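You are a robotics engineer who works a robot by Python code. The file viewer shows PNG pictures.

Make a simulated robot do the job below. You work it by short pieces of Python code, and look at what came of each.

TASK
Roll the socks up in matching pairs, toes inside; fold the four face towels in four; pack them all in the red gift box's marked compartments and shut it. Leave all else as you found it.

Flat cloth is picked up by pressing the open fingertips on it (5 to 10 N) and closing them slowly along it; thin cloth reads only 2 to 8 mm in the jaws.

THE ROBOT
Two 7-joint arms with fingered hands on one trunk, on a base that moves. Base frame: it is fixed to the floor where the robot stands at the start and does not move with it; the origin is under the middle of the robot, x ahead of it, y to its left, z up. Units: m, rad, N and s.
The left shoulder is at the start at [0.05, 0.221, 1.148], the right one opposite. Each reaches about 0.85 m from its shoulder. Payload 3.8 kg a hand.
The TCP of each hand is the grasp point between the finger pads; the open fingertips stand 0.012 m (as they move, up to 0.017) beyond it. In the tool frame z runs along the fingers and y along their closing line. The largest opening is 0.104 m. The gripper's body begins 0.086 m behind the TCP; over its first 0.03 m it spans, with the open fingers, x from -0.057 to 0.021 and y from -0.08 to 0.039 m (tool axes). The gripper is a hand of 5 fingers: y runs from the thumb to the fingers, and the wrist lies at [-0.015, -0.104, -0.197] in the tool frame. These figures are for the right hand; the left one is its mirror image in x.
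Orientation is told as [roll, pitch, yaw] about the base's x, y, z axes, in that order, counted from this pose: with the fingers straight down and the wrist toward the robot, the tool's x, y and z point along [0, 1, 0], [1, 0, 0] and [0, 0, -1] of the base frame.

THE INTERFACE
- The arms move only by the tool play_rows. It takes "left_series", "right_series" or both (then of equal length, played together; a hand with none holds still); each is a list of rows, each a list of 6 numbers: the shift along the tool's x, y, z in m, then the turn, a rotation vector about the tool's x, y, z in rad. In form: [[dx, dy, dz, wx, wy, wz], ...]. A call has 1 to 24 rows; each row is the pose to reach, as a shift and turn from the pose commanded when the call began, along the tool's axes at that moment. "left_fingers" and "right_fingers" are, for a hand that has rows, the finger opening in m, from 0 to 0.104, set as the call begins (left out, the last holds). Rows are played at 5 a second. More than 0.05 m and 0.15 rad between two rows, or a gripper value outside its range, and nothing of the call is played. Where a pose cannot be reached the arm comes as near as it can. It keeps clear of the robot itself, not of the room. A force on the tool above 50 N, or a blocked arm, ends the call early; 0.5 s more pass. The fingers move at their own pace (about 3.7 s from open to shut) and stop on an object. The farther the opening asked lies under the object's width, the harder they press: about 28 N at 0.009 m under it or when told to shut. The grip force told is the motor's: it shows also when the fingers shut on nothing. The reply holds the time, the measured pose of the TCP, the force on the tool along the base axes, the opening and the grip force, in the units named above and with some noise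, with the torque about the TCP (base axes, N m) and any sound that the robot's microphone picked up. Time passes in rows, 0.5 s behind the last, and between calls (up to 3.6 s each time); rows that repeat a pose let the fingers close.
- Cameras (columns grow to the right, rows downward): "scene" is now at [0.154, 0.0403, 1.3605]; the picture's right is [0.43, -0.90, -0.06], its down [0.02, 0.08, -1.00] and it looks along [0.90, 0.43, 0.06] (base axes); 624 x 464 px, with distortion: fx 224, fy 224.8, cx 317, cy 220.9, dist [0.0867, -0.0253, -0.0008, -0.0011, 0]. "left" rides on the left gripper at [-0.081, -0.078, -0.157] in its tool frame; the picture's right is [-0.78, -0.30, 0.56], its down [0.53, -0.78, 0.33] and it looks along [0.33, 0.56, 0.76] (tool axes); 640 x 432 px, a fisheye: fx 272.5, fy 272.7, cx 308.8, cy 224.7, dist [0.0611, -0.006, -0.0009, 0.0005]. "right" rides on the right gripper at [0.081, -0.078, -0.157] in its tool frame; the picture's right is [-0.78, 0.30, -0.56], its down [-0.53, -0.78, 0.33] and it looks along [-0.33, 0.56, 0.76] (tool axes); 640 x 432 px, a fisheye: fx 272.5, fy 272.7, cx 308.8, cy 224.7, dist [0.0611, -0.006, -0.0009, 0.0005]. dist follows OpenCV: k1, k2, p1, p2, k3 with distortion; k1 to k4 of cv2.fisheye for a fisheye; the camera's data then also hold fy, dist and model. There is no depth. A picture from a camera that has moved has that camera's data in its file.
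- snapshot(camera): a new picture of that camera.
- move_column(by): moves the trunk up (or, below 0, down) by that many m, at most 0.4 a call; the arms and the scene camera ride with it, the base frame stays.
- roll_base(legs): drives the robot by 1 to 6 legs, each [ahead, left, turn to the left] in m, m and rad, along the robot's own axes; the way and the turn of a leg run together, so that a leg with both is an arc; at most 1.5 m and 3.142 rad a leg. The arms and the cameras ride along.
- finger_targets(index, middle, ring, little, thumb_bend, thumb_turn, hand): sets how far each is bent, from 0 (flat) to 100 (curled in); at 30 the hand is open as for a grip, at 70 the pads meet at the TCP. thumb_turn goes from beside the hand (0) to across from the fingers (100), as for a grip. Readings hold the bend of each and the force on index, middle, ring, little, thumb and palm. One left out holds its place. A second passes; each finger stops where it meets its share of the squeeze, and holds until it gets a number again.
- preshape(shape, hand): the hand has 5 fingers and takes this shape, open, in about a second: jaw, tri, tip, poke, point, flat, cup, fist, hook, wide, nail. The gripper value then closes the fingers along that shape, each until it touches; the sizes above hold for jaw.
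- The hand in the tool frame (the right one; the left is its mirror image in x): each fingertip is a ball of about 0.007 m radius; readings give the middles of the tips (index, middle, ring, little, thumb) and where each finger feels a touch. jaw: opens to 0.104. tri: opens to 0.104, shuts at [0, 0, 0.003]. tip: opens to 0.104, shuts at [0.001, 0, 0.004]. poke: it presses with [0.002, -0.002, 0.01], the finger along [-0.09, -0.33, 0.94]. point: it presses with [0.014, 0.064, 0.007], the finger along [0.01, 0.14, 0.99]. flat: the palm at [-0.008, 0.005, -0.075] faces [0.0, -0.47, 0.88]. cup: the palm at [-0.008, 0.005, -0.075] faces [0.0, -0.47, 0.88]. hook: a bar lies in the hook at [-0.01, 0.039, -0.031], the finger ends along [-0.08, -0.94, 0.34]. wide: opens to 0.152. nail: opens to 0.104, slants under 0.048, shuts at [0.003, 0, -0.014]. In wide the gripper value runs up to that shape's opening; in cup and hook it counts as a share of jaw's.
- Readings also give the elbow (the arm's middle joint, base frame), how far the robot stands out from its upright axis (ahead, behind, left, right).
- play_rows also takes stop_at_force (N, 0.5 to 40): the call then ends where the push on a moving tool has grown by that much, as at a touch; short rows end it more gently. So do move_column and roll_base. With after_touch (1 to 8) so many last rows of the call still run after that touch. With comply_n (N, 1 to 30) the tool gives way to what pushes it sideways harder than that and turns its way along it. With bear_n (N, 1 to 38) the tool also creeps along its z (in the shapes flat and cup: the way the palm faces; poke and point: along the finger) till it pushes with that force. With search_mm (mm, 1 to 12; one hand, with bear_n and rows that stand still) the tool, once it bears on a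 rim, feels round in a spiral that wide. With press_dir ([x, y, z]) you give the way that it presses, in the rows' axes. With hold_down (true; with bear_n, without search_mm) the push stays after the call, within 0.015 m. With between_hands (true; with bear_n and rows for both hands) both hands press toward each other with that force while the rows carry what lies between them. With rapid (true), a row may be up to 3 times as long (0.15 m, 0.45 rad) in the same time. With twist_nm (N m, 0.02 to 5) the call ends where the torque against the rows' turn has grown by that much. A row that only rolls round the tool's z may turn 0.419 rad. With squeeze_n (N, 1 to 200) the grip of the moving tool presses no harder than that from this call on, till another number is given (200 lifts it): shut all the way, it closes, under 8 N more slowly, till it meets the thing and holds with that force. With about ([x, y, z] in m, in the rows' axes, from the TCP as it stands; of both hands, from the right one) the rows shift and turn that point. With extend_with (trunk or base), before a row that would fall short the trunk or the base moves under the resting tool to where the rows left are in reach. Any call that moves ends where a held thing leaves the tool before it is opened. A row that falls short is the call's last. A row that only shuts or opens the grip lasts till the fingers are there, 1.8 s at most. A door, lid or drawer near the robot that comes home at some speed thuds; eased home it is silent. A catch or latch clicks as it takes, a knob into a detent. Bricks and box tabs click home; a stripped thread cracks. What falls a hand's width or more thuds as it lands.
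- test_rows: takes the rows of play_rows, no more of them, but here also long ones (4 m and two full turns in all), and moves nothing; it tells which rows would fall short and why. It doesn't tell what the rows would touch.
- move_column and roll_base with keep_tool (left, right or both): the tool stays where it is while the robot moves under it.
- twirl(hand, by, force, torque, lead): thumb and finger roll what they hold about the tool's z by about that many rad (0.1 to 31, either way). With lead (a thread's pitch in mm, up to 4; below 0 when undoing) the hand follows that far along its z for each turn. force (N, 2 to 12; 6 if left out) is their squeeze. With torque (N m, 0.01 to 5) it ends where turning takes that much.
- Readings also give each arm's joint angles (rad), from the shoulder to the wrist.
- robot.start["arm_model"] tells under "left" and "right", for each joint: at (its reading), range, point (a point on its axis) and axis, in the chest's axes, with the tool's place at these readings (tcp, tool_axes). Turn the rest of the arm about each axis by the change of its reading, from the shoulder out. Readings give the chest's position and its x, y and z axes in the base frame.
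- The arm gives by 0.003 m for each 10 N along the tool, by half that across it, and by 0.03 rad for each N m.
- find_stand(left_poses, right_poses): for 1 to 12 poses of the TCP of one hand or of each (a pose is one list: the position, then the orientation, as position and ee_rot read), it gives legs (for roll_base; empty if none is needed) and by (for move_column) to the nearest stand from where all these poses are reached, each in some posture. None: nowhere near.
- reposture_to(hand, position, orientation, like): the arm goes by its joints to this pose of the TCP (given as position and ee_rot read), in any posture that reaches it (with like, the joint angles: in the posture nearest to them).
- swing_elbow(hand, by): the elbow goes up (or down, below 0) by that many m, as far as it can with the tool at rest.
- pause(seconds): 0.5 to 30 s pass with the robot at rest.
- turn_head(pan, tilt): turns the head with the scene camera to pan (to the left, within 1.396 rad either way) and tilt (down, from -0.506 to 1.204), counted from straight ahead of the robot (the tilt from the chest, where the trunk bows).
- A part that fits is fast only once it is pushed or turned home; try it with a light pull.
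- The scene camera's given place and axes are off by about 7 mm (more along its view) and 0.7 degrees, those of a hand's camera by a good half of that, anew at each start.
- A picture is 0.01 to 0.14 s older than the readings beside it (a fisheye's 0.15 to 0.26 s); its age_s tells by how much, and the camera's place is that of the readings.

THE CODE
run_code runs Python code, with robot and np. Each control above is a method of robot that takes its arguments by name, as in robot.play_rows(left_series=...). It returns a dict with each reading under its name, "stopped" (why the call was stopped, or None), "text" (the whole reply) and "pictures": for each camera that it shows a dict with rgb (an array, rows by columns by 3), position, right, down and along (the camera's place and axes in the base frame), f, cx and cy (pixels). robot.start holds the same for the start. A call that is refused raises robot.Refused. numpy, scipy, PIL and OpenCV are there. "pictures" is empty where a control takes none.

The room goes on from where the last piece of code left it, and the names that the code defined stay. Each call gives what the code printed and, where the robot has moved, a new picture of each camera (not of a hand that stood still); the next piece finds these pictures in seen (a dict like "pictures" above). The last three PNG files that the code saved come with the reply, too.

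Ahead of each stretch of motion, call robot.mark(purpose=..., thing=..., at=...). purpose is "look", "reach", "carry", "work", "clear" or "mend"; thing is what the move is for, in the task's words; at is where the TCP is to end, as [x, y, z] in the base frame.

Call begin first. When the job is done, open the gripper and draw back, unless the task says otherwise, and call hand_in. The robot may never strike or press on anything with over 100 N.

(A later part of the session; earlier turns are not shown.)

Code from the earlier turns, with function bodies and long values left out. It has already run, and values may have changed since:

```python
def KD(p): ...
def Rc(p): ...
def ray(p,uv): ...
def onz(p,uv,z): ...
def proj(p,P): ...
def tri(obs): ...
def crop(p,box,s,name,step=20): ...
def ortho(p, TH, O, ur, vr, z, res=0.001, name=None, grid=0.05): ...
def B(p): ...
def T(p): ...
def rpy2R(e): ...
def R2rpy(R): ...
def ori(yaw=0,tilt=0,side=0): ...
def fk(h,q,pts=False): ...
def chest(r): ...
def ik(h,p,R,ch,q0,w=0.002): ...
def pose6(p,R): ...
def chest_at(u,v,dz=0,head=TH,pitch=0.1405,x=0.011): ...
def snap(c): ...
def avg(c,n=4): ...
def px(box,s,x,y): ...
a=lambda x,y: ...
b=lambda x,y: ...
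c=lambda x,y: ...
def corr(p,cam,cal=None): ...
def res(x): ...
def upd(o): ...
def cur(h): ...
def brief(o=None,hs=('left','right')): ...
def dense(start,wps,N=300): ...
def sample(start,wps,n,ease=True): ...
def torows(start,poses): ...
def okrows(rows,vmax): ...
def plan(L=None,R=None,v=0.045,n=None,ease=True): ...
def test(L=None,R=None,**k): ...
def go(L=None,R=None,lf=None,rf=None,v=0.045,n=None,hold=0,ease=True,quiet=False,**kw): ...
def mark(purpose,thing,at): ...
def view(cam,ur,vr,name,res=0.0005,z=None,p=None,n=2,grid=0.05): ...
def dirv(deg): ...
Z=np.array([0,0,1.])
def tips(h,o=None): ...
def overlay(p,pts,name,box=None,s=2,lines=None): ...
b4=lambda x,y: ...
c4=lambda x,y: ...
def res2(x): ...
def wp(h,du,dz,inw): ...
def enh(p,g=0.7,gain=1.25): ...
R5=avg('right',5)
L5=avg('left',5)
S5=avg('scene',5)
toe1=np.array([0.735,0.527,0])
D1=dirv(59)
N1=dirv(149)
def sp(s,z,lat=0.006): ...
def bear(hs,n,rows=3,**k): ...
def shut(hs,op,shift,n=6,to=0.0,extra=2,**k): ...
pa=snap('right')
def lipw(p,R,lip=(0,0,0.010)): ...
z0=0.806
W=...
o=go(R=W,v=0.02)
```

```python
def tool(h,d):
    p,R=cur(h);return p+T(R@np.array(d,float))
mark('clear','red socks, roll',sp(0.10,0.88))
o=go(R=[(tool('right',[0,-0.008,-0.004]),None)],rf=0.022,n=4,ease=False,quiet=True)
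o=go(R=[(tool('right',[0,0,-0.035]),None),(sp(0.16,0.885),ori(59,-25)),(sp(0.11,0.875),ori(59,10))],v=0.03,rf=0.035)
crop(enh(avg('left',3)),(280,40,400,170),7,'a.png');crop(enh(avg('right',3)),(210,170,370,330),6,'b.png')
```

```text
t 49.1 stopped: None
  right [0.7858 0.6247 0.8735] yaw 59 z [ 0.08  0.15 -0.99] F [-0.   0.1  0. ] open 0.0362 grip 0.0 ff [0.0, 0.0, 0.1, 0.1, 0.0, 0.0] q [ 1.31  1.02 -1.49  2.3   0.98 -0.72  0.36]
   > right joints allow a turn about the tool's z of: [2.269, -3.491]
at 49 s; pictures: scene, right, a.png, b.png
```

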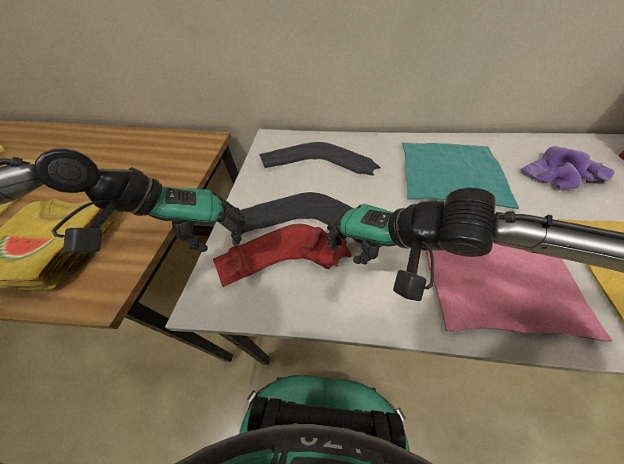

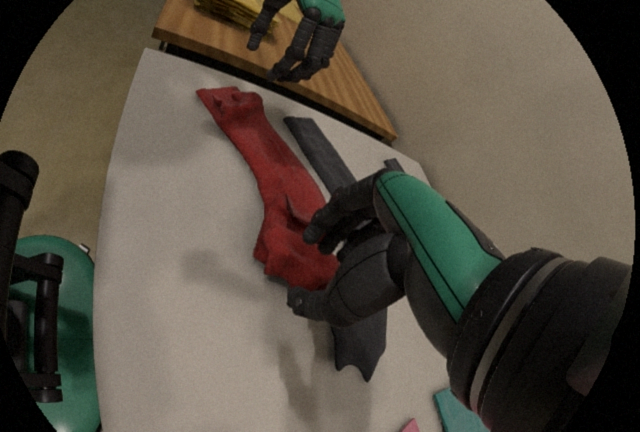

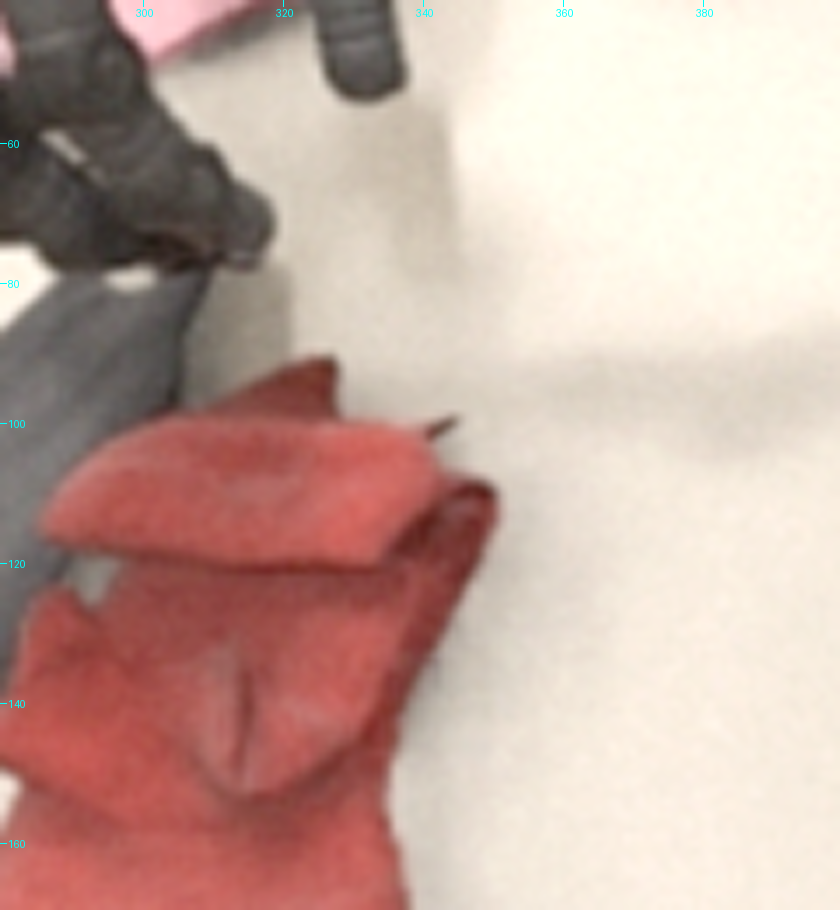

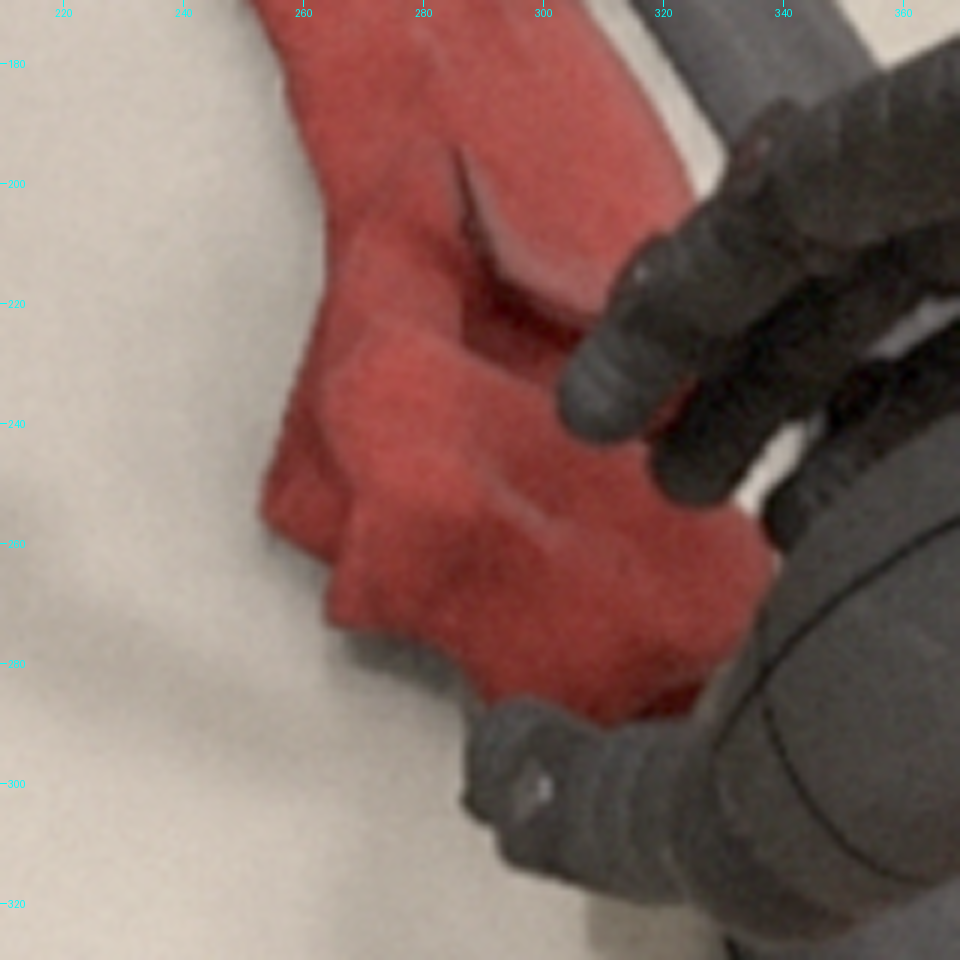

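```python
La=corr(avg('left',2),'left');Ra=corr(avg('right',2),'right')
def st_(P):
    P=np.atleast_2d(P);d=P-toe1;return np.c_[d@D1,d@N1,P[:,2]].round(4)
X,e=tri([(La,px((280,40),7,455,420)),(Ra,px((210,170),6,335,622))]);print('tipB',st_(T(X)),e)
X,e=tri([(La,px((280,40),7,495,495)),(Ra,px((210,170),6,262,510))]);print('rear fold',st_(T(X)),e)
X,e=tri([(La,px((280,40),7,385,560)),(Ra,px((210,170),6,370,315))]);print('front',st_(T(X)),e)
mark('mend','red socks, toes',sp(0.075,0.85))
W=[(sp(0.075,0.865),ori(59,28)),(sp(0.07,0.85),ori(59,42))]
_=test(R=W);o=go(R=W,v=0.03)
Rb=avg('right',4)
crop(enh(Rb),(210,150,370,330),6,'b.png');_=view('scene',(0.66,0.96),(0.46,0.98),'c.png',p=enh(avg('scene',3)))
```

```text
tipB [[0.1245 0.0151 0.8085]] [0.0023, 0.0023]
rear fold [[0.1385 0.031  0.8044]] [0.0017, 0.0017]
front [[0.168  0.033  0.8232]] [0.0025, 0.0025]
6 rows: every row is in reach
right fingertips at the last pose, as now bent (base frame): [[0.306, 0.935, 0.864], [0.323, 0.936, 0.864], [0.34, 0.935, 0.866], [0.355, 0.928, 0.877], [0.313, 0.898, 0.831]]
t 50.7 stopped: None
  right [0.7651 0.59   0.8499] yaw 59 z [ 0.34  0.57 -0.74] F [-0.4 -0.2 -0.2] open 0.0362 grip 0.0 ff [0.1, 0.0, 0.0, 0.1, 0.0, 0.0] q [ 0.34  1.26 -0.93  2.26  0.35  0.12  0.48]
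   > right joints allow a turn about the tool's z of: [1.222, -4.189]
at 51 s; pictures: scene, right, b.png, c.png
```

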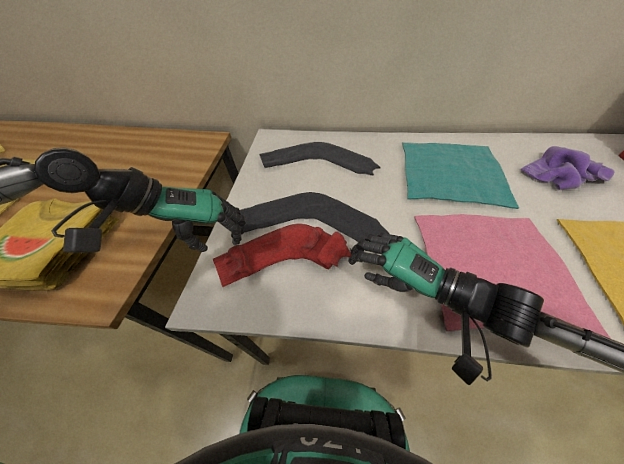

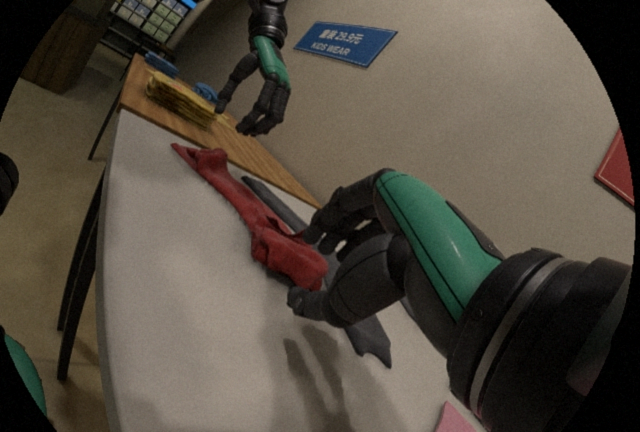

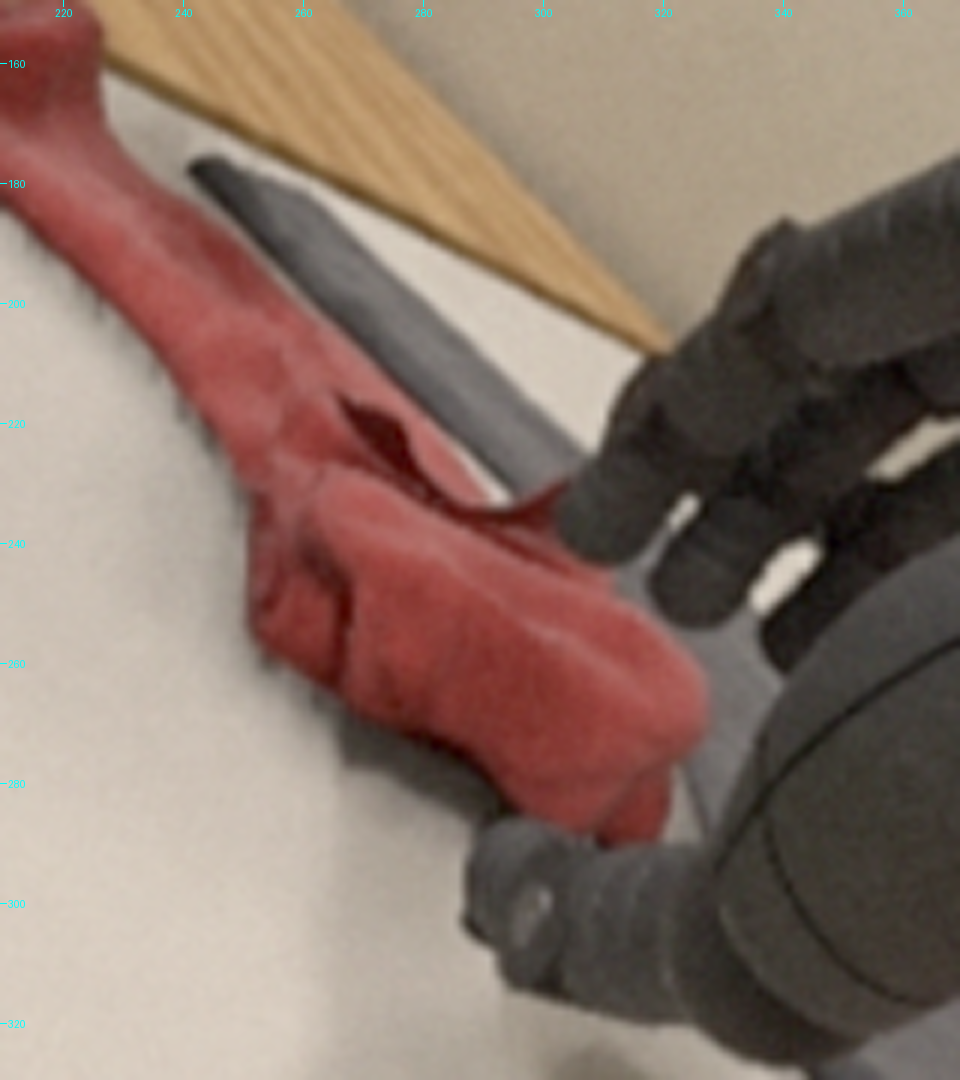

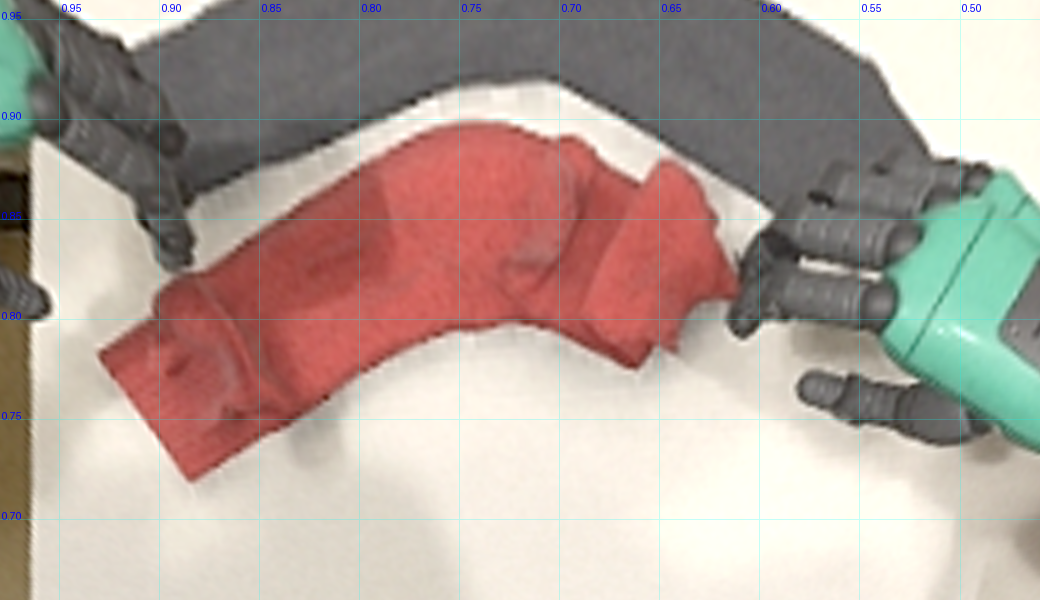

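```python
cf=np.array([0.752,0.908,0]);gL=cf+dirv(-60)*0.064
mark('mend','red socks, cuffs',gL+Z*0.815)
o=go(L=[(gL+Z*0.85,ori(-60)),(gL+Z*0.82,None)],lf=0.040,v=0.02,quiet=True)
o=bear(['left'],5,5);brief(o,['left'])
pa=snap('left')
rows=[[0,-0.016*min(1,(i+1)/6),0,0,0,0] for i in range(8)]
o=upd(robot.play_rows(left_series=rows,left_fingers=0.072,bear_n=5,hold_down=True));brief(o,['left'])
crop(enh(pa),(250,180,430,370),4,'a.png');crop(enh(snap('left')),(250,180,430,370),4,'b.png')
```

```text
t 53.8 stopped: None
  left [0.7845 0.8519 0.813 ] yaw -60 z [ 0.  0. -1.] F [-0.2 -0.1  4.5] open 0.0402 grip 0.0 ff [0.0, 0.0, 0.0, 0.0, 0.0, 0.0] q [ 1.19  1.42 -1.48  2.19  1.48 -0.66 -0.37]
   > left joints allow a turn about the tool's z of: [3.142, -2.618]
t 55.9 stopped: None
  left [0.7769 0.8656 0.8127] yaw -60 z [ 0.01 -0.   -1.  ] F [ 0.8 -0.2  6.6] open 0.0722 grip 0.0 ff [0.0, 0.0, 0.0, 0.0, 0.0, 0.0] q [ 1.18  1.48 -1.48  2.2   1.54 -0.63 -0.44]
   > left joints allow a turn about the tool's z of: [3.142, -2.618]
at 56 s; pictures: scene, left, a.png, b.png
```

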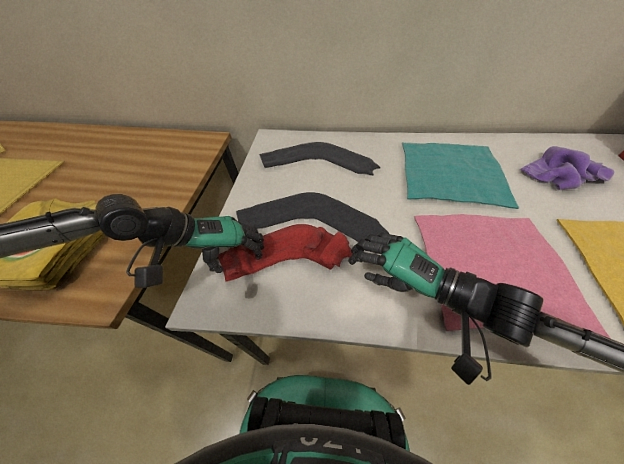

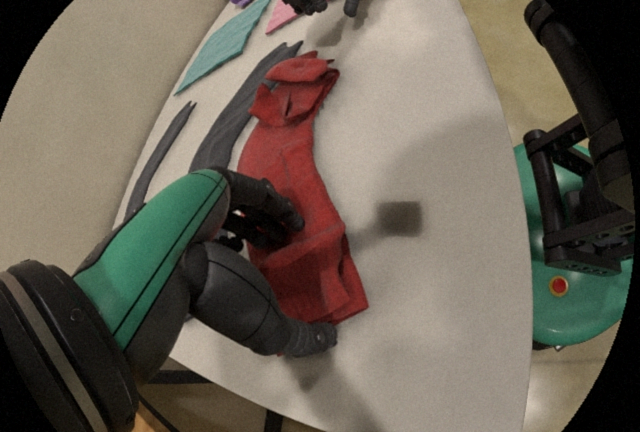

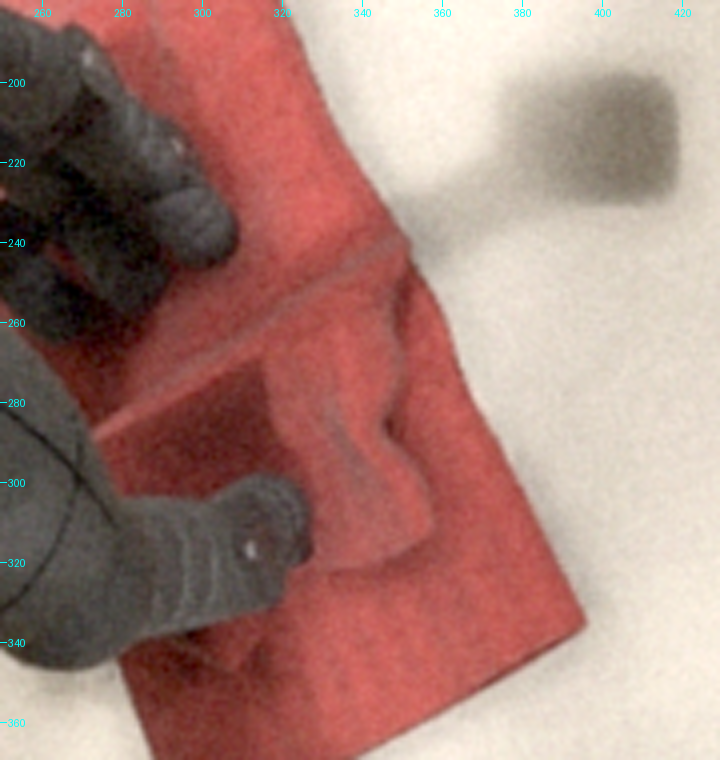

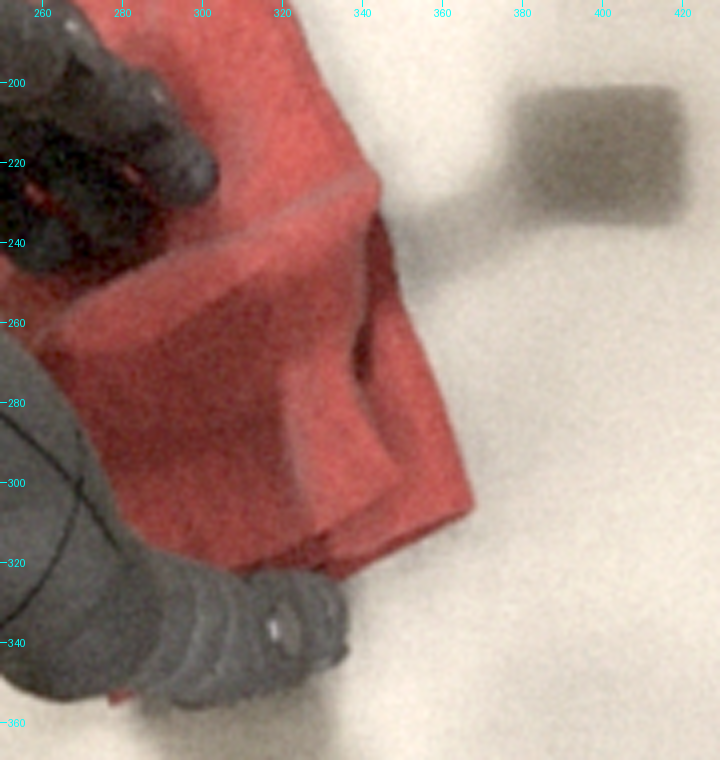

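```python
Rb=avg('right',4);Lb=avg('left',4);Sb=avg('scene',4)
crop(enh(Rb),(230,190,350,310),8,'b.png');crop(enh(Lb),(240,30,360,140),8,'a.png');_=view('scene',(0.70,0.92),(0.54,0.98),'c.png',p=enh(Sb),res=0.0004)
```

```text
at 56 s; pictures: b.png, a.png, c.png
```

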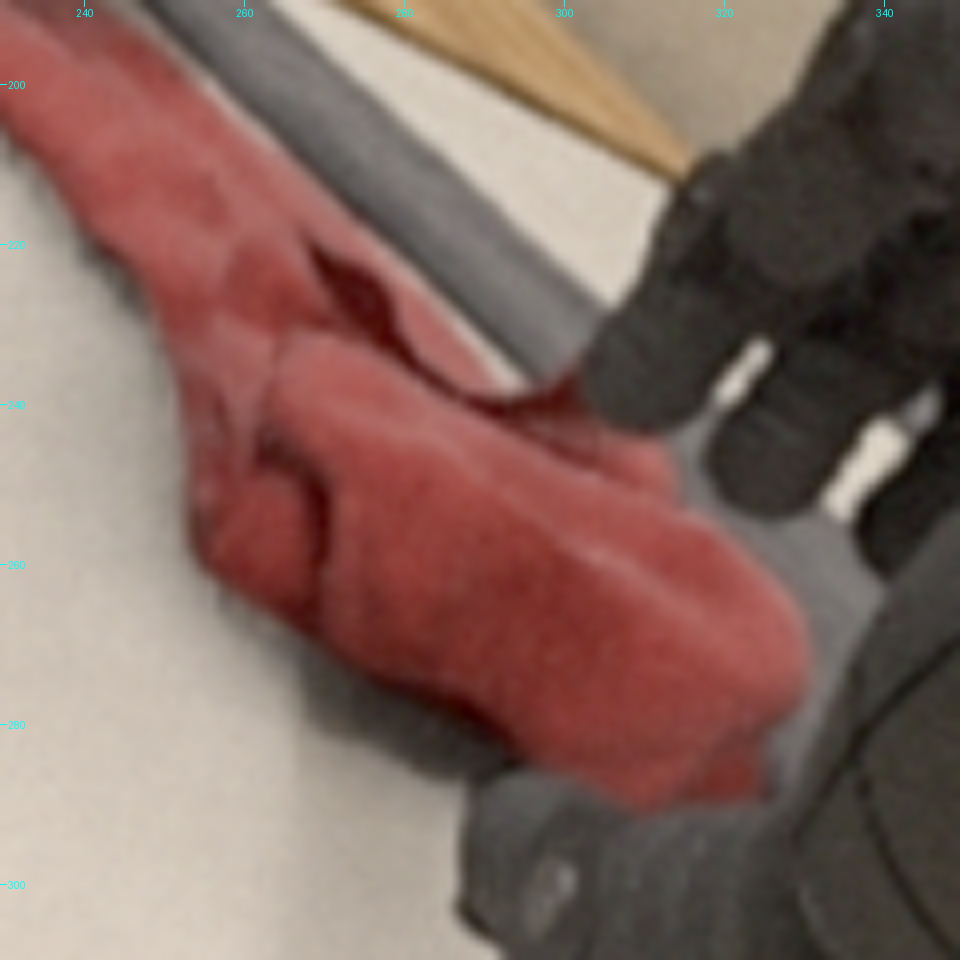

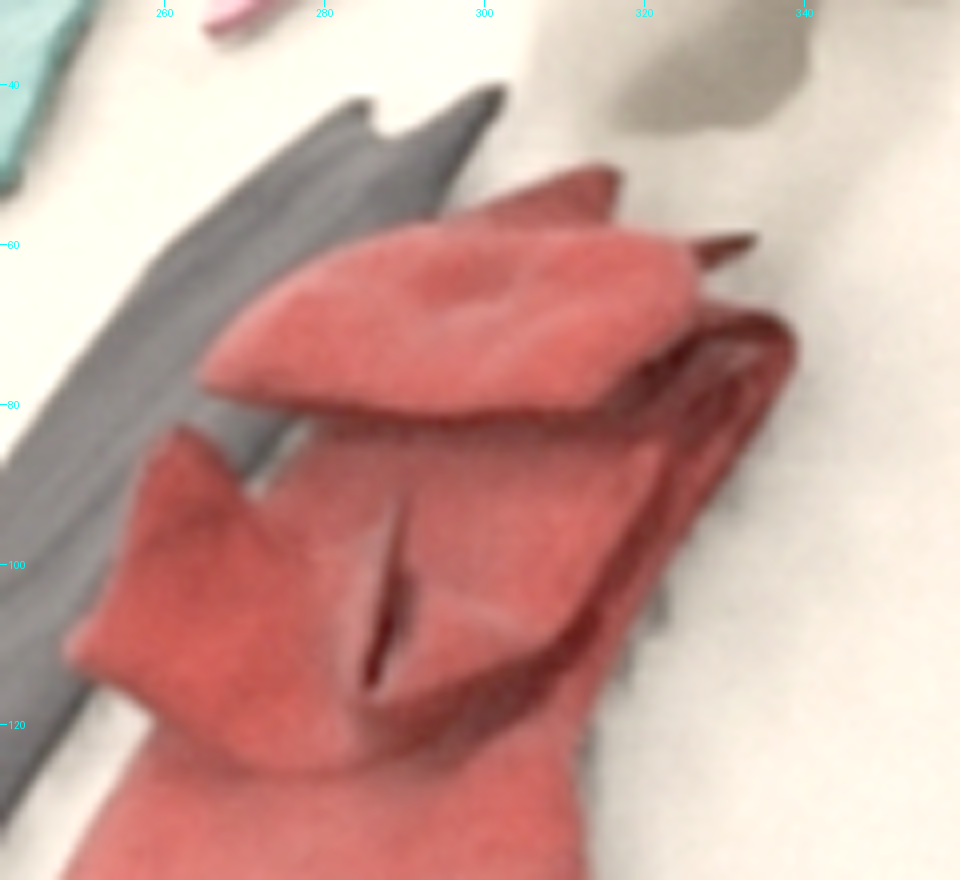

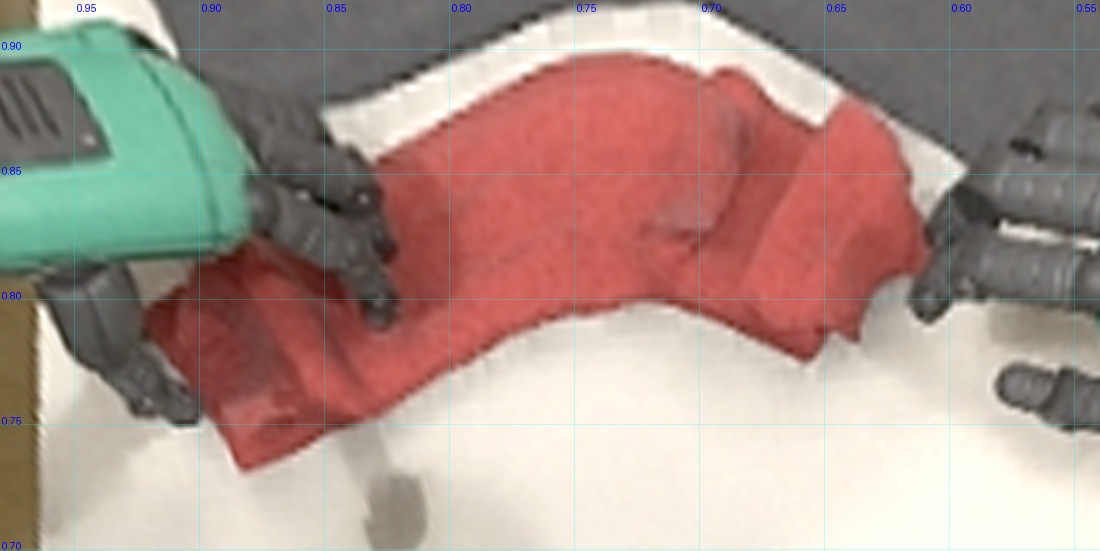

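```python
def thumbw(p,R,op): return (np.array(p)-T(R@np.array([0,-(op/2+0.007),0.0033])),R)
Rk=ori(59,30)
mark('mend','red socks, toes',thumbw(sp(0.108,0.81,-0.004),Rk,0.03)[0])
o=go(R=[thumbw(sp(0.095,0.828,-0.004),Rk,0.03),thumbw(sp(0.107,0.817,-0.004),Rk,0.03)],rf=0.03,v=0.02,quiet=True)
o=go(R=[thumbw(sp(0.108,0.80,-0.004),Rk,0.03)],v=0.004,ease=False,stop_at_force=2.5);print(st_(tips('right')))
crop(enh(avg('right',2)),(230,200,370,330),7,'b.png');crop(enh(avg('left',2)),(240,10,360,140),7,'a.png')
```

```text
t 59.0 stopped: stopped in row 4 (right hand): the force on the tool changed by as much as was asked; the commanded pose now lies on the row's line, as far along as the tool got
  right [0.8035 0.6313 0.824 ] yaw 59 z [ 0.26  0.43 -0.87] F [-0.2 -0.1  0.3] open 0.031 grip 0.0 ff [0.1, 0.0, 0.0, 0.1, 0.4, 0.0] q [ 1.    1.08 -1.49  2.16  0.36 -0.18  0.65]
   > right_touch: [-, -, -, -, [0.0027, -0.0256, 0.0122]]
   > right joints allow a turn about the tool's z of: [2.443, -4.887]
   > stopped in row 4 (right hand): the force on the tool changed by as much as was asked; the commanded pose now lies on the row's line, as far along as the tool got
[[ 0.146   0.0007  0.8322]
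 [ 0.1463 -0.0161  0.8317]
 [ 0.1441 -0.0325  0.8348]
 [ 0.1401 -0.048   0.846 ]
 [ 0.1056 -0.0049  0.8094]]
at 59 s; pictures: scene, right, b.png, a.png
```

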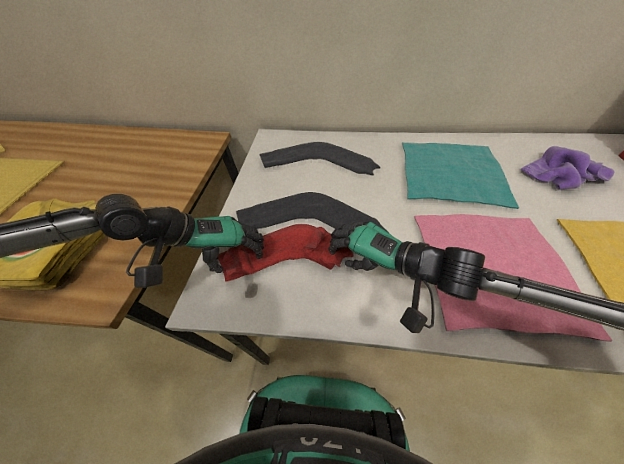

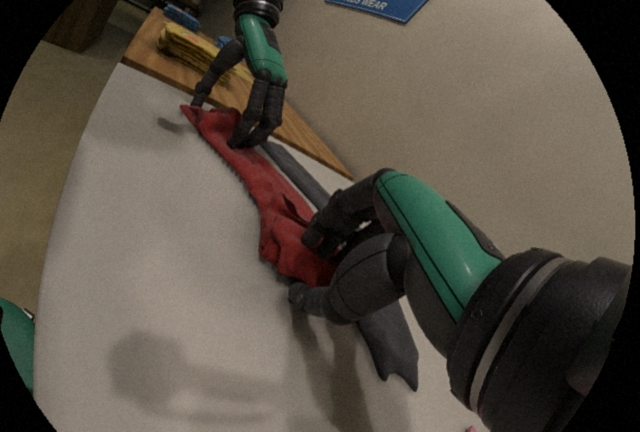

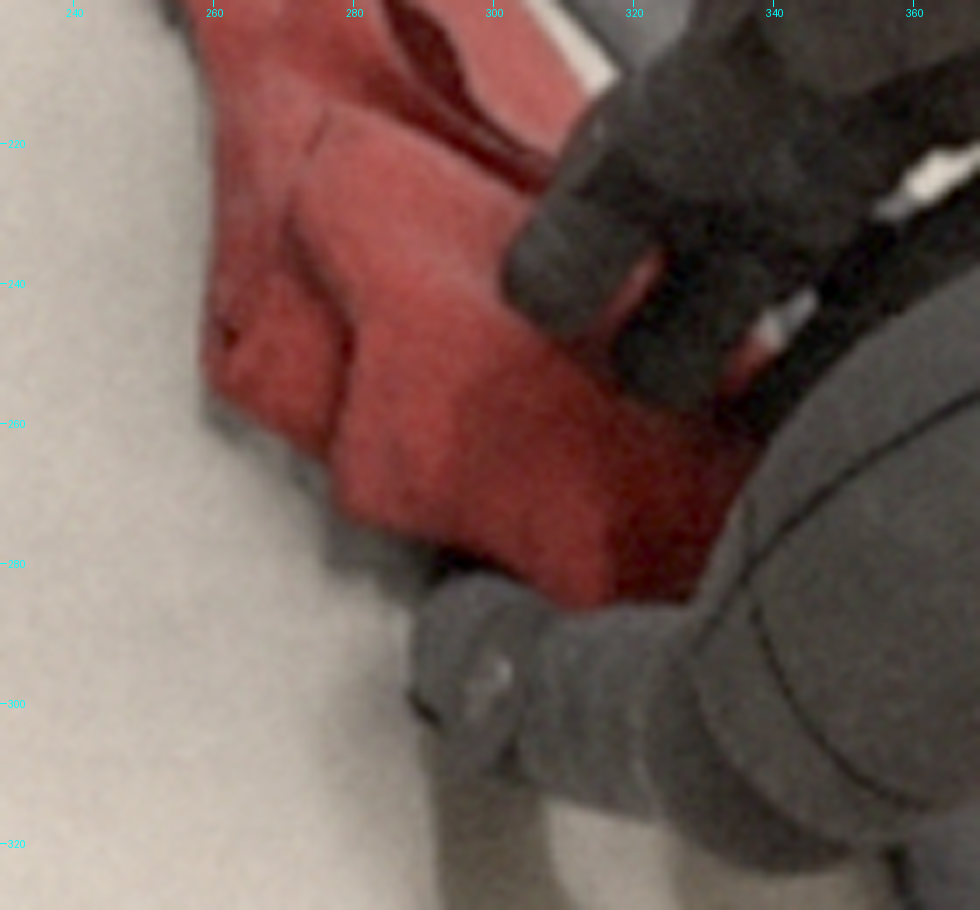

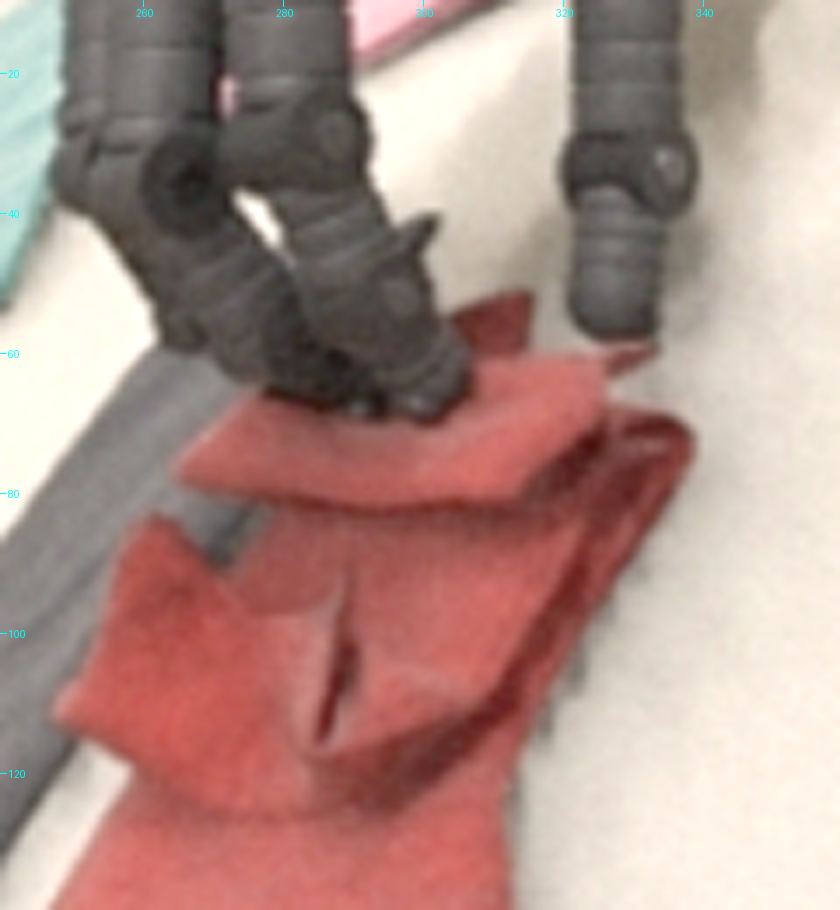

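```python
mark('mend','red socks, toes',sp(0.08,0.835))
rows=[[0,-0.011*min(1,(i+1)/4),0,0,0,0] for i in range(7)]
o=upd(robot.play_rows(right_series=rows,right_fingers=0));brief(o,['right']);print(st_(tips('right')))
pa=snap('right')
o=go(R=[(sp(0.10,0.835,-0.004),None),(sp(0.07,0.838,-0.003),None)],v=0.02)
crop(enh(pa),(230,200,370,330),6,'c.png');crop(enh(avg('right',2)),(220,170,370,330),6,'b.png');crop(enh(avg('left',2)),(240,0,380,140),6,'a.png')
```

```text
t 60.9 stopped: None
  right [0.7981 0.6235 0.8181] yaw 59 z [ 0.26  0.43 -0.87] F [-0.3 -0.1  1. ] open 0.0 grip 0.8 ff [0.1, 0.1, 0.0, 0.0, 0.0, 0.0] q [ 0.96  1.1  -1.48  2.17  0.34 -0.16  0.65]
   > right joints allow a turn about the tool's z of: [2.443, -4.887]
[[ 0.119   0.0015  0.8147]
 [ 0.1198 -0.0152  0.8148]
 [ 0.117  -0.032   0.817 ]
 [ 0.11   -0.0476  0.8285]
 [ 0.1098 -0.0062  0.8105]]
t 62.8 stopped: None
  right [0.7741 0.585  0.8386] yaw 59 z [ 0.26  0.43 -0.87] F [-0.1 -0.  -0.1] open 0.0 grip 7.9 ff [0.0, 0.1, 0.0, 0.0, 0.1, 0.0] q [ 1.02  1.29 -1.53  2.29  0.39 -0.09  0.62]
   > right joints allow a turn about the tool's z of: [0.0, 0.0]
at 63 s; pictures: scene, right, c.png, b.png, a.png
```

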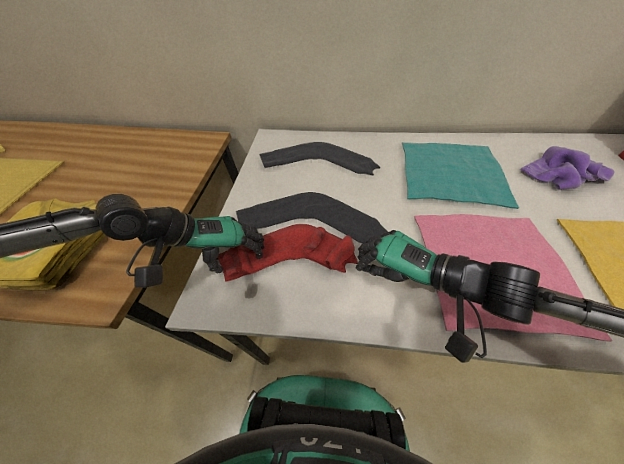

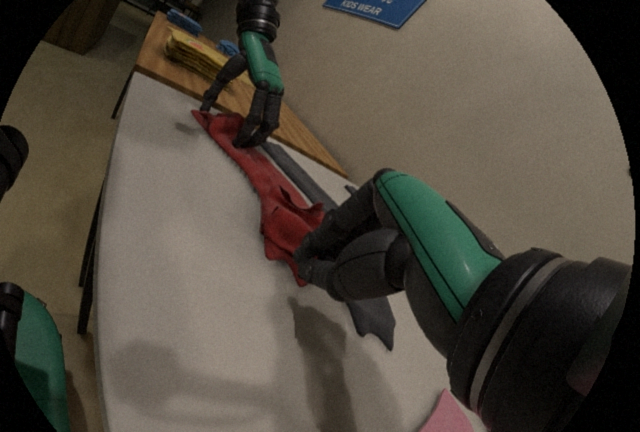

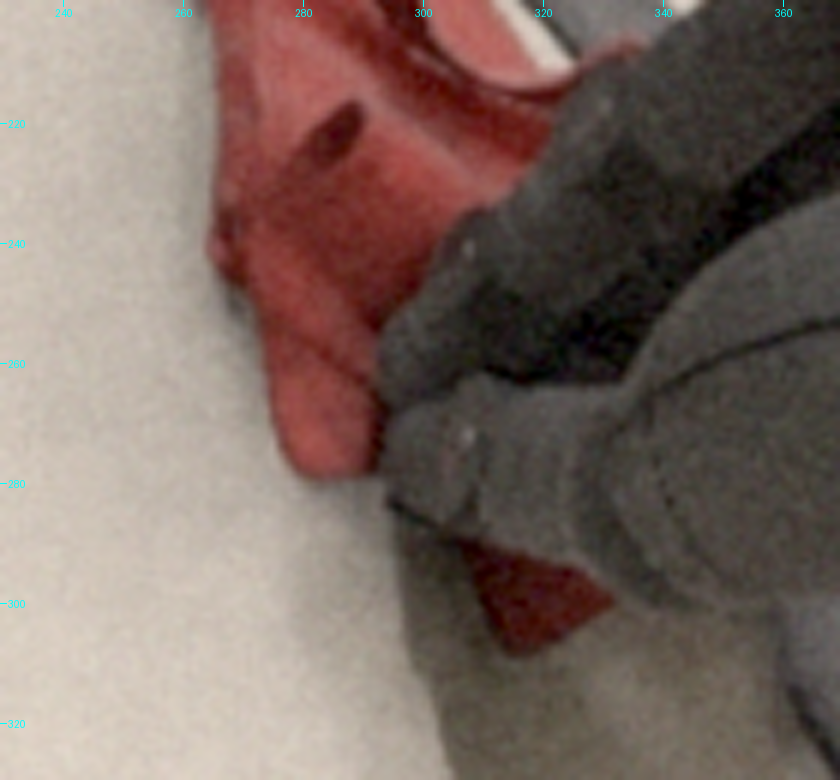

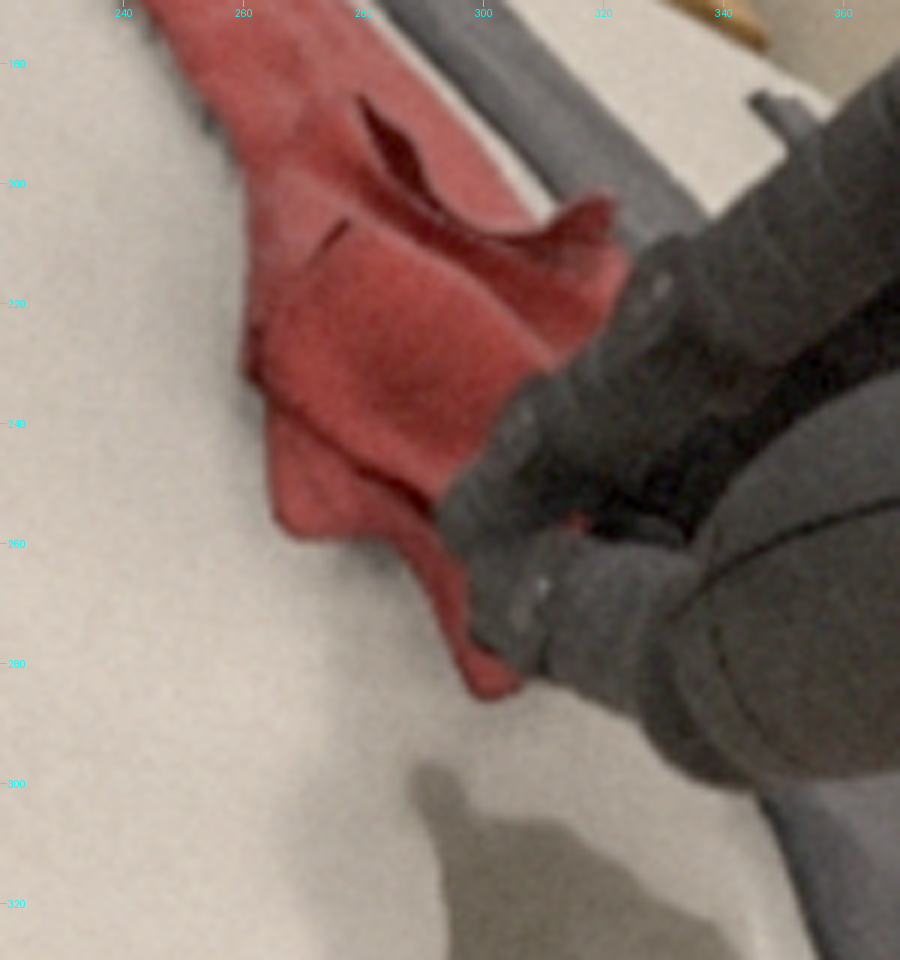

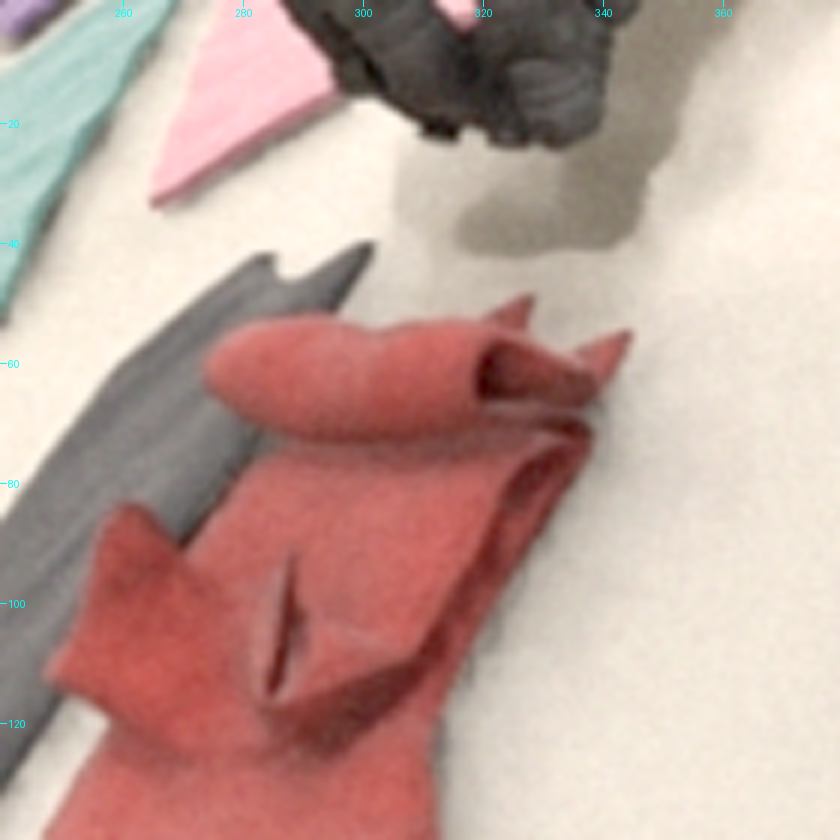

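```python
def fingw(p,R,op): return (np.array(p)-T(R@np.array([0,(op/2+0.007),0.004])),R)
Rk=ori(59,-10)
mark('mend','red socks, toes',sp(0.01,0.818))
o=go(R=[fingw(sp(0.108,0.838,-0.002),Rk,0.012),fingw(sp(0.122,0.818,-0.002),Rk,0.012)],rf=0.012,v=0.02,quiet=True)
o=bear(['right'],3,4);brief(o,['right']);print(st_(tips('right')))
pa=snap('right')
p,_=cur('right')
o=go(R=[(p-D1*0.10+N1*0.003,None)],v=0.012,bear_n=3,press_dir=list(map(float,cur('right')[1].T@np.array([0,0,-1.]))));print(st_(tips('right')))
crop(enh(pa),(230,200,370,330),6,'c.png');crop(enh(avg('right',2)),(220,130,370,330),5,'b.png');crop(enh(avg('left',2)),(240,0,380,140),6,'a.png')
```

```text
t 66.6 stopped: None
  right [0.7927 0.6198 0.8198] yaw 59 z [-0.09 -0.14 -0.99] F [0.2 0.1 0.7] open 0.0148 grip 0.0 ff [0.0, 0.0, 0.0, 0.1, 0.0, 0.0] q [ 1.66  0.74 -1.88  2.07  1.18 -0.85  0.42]
   > right joints allow a turn about the tool's z of: [2.443, -3.316]
[[ 0.1213  0.0046  0.8132]
 [ 0.1222 -0.0124  0.8147]
 [ 0.1222 -0.0302  0.8177]
 [ 0.1265 -0.0447  0.8292]
 [ 0.0938 -0.0021  0.8197]]
t 69.2 stopped: None
  right [0.7383 0.5365 0.8174] yaw 59 z [-0.09 -0.14 -0.99] F [1.  1.3 3.1] open 0.0144 grip 0.0 ff [0.0, 0.0, 0.1, 0.0, 0.0, 0.0] q [ 1.66  1.11 -1.94  2.33  1.12 -0.83  0.3 ]
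   > right joints allow a turn about the tool's z of: [2.269, -3.491]
[[ 0.0234  0.0082  0.8114]
 [ 0.0228 -0.0087  0.8123]
 [ 0.0228 -0.0265  0.8153]
 [ 0.0272 -0.041   0.8269]
 [-0.0057  0.0015  0.8173]]
at 69 s; pictures: scene, right, c.png, b.png, a.png
```

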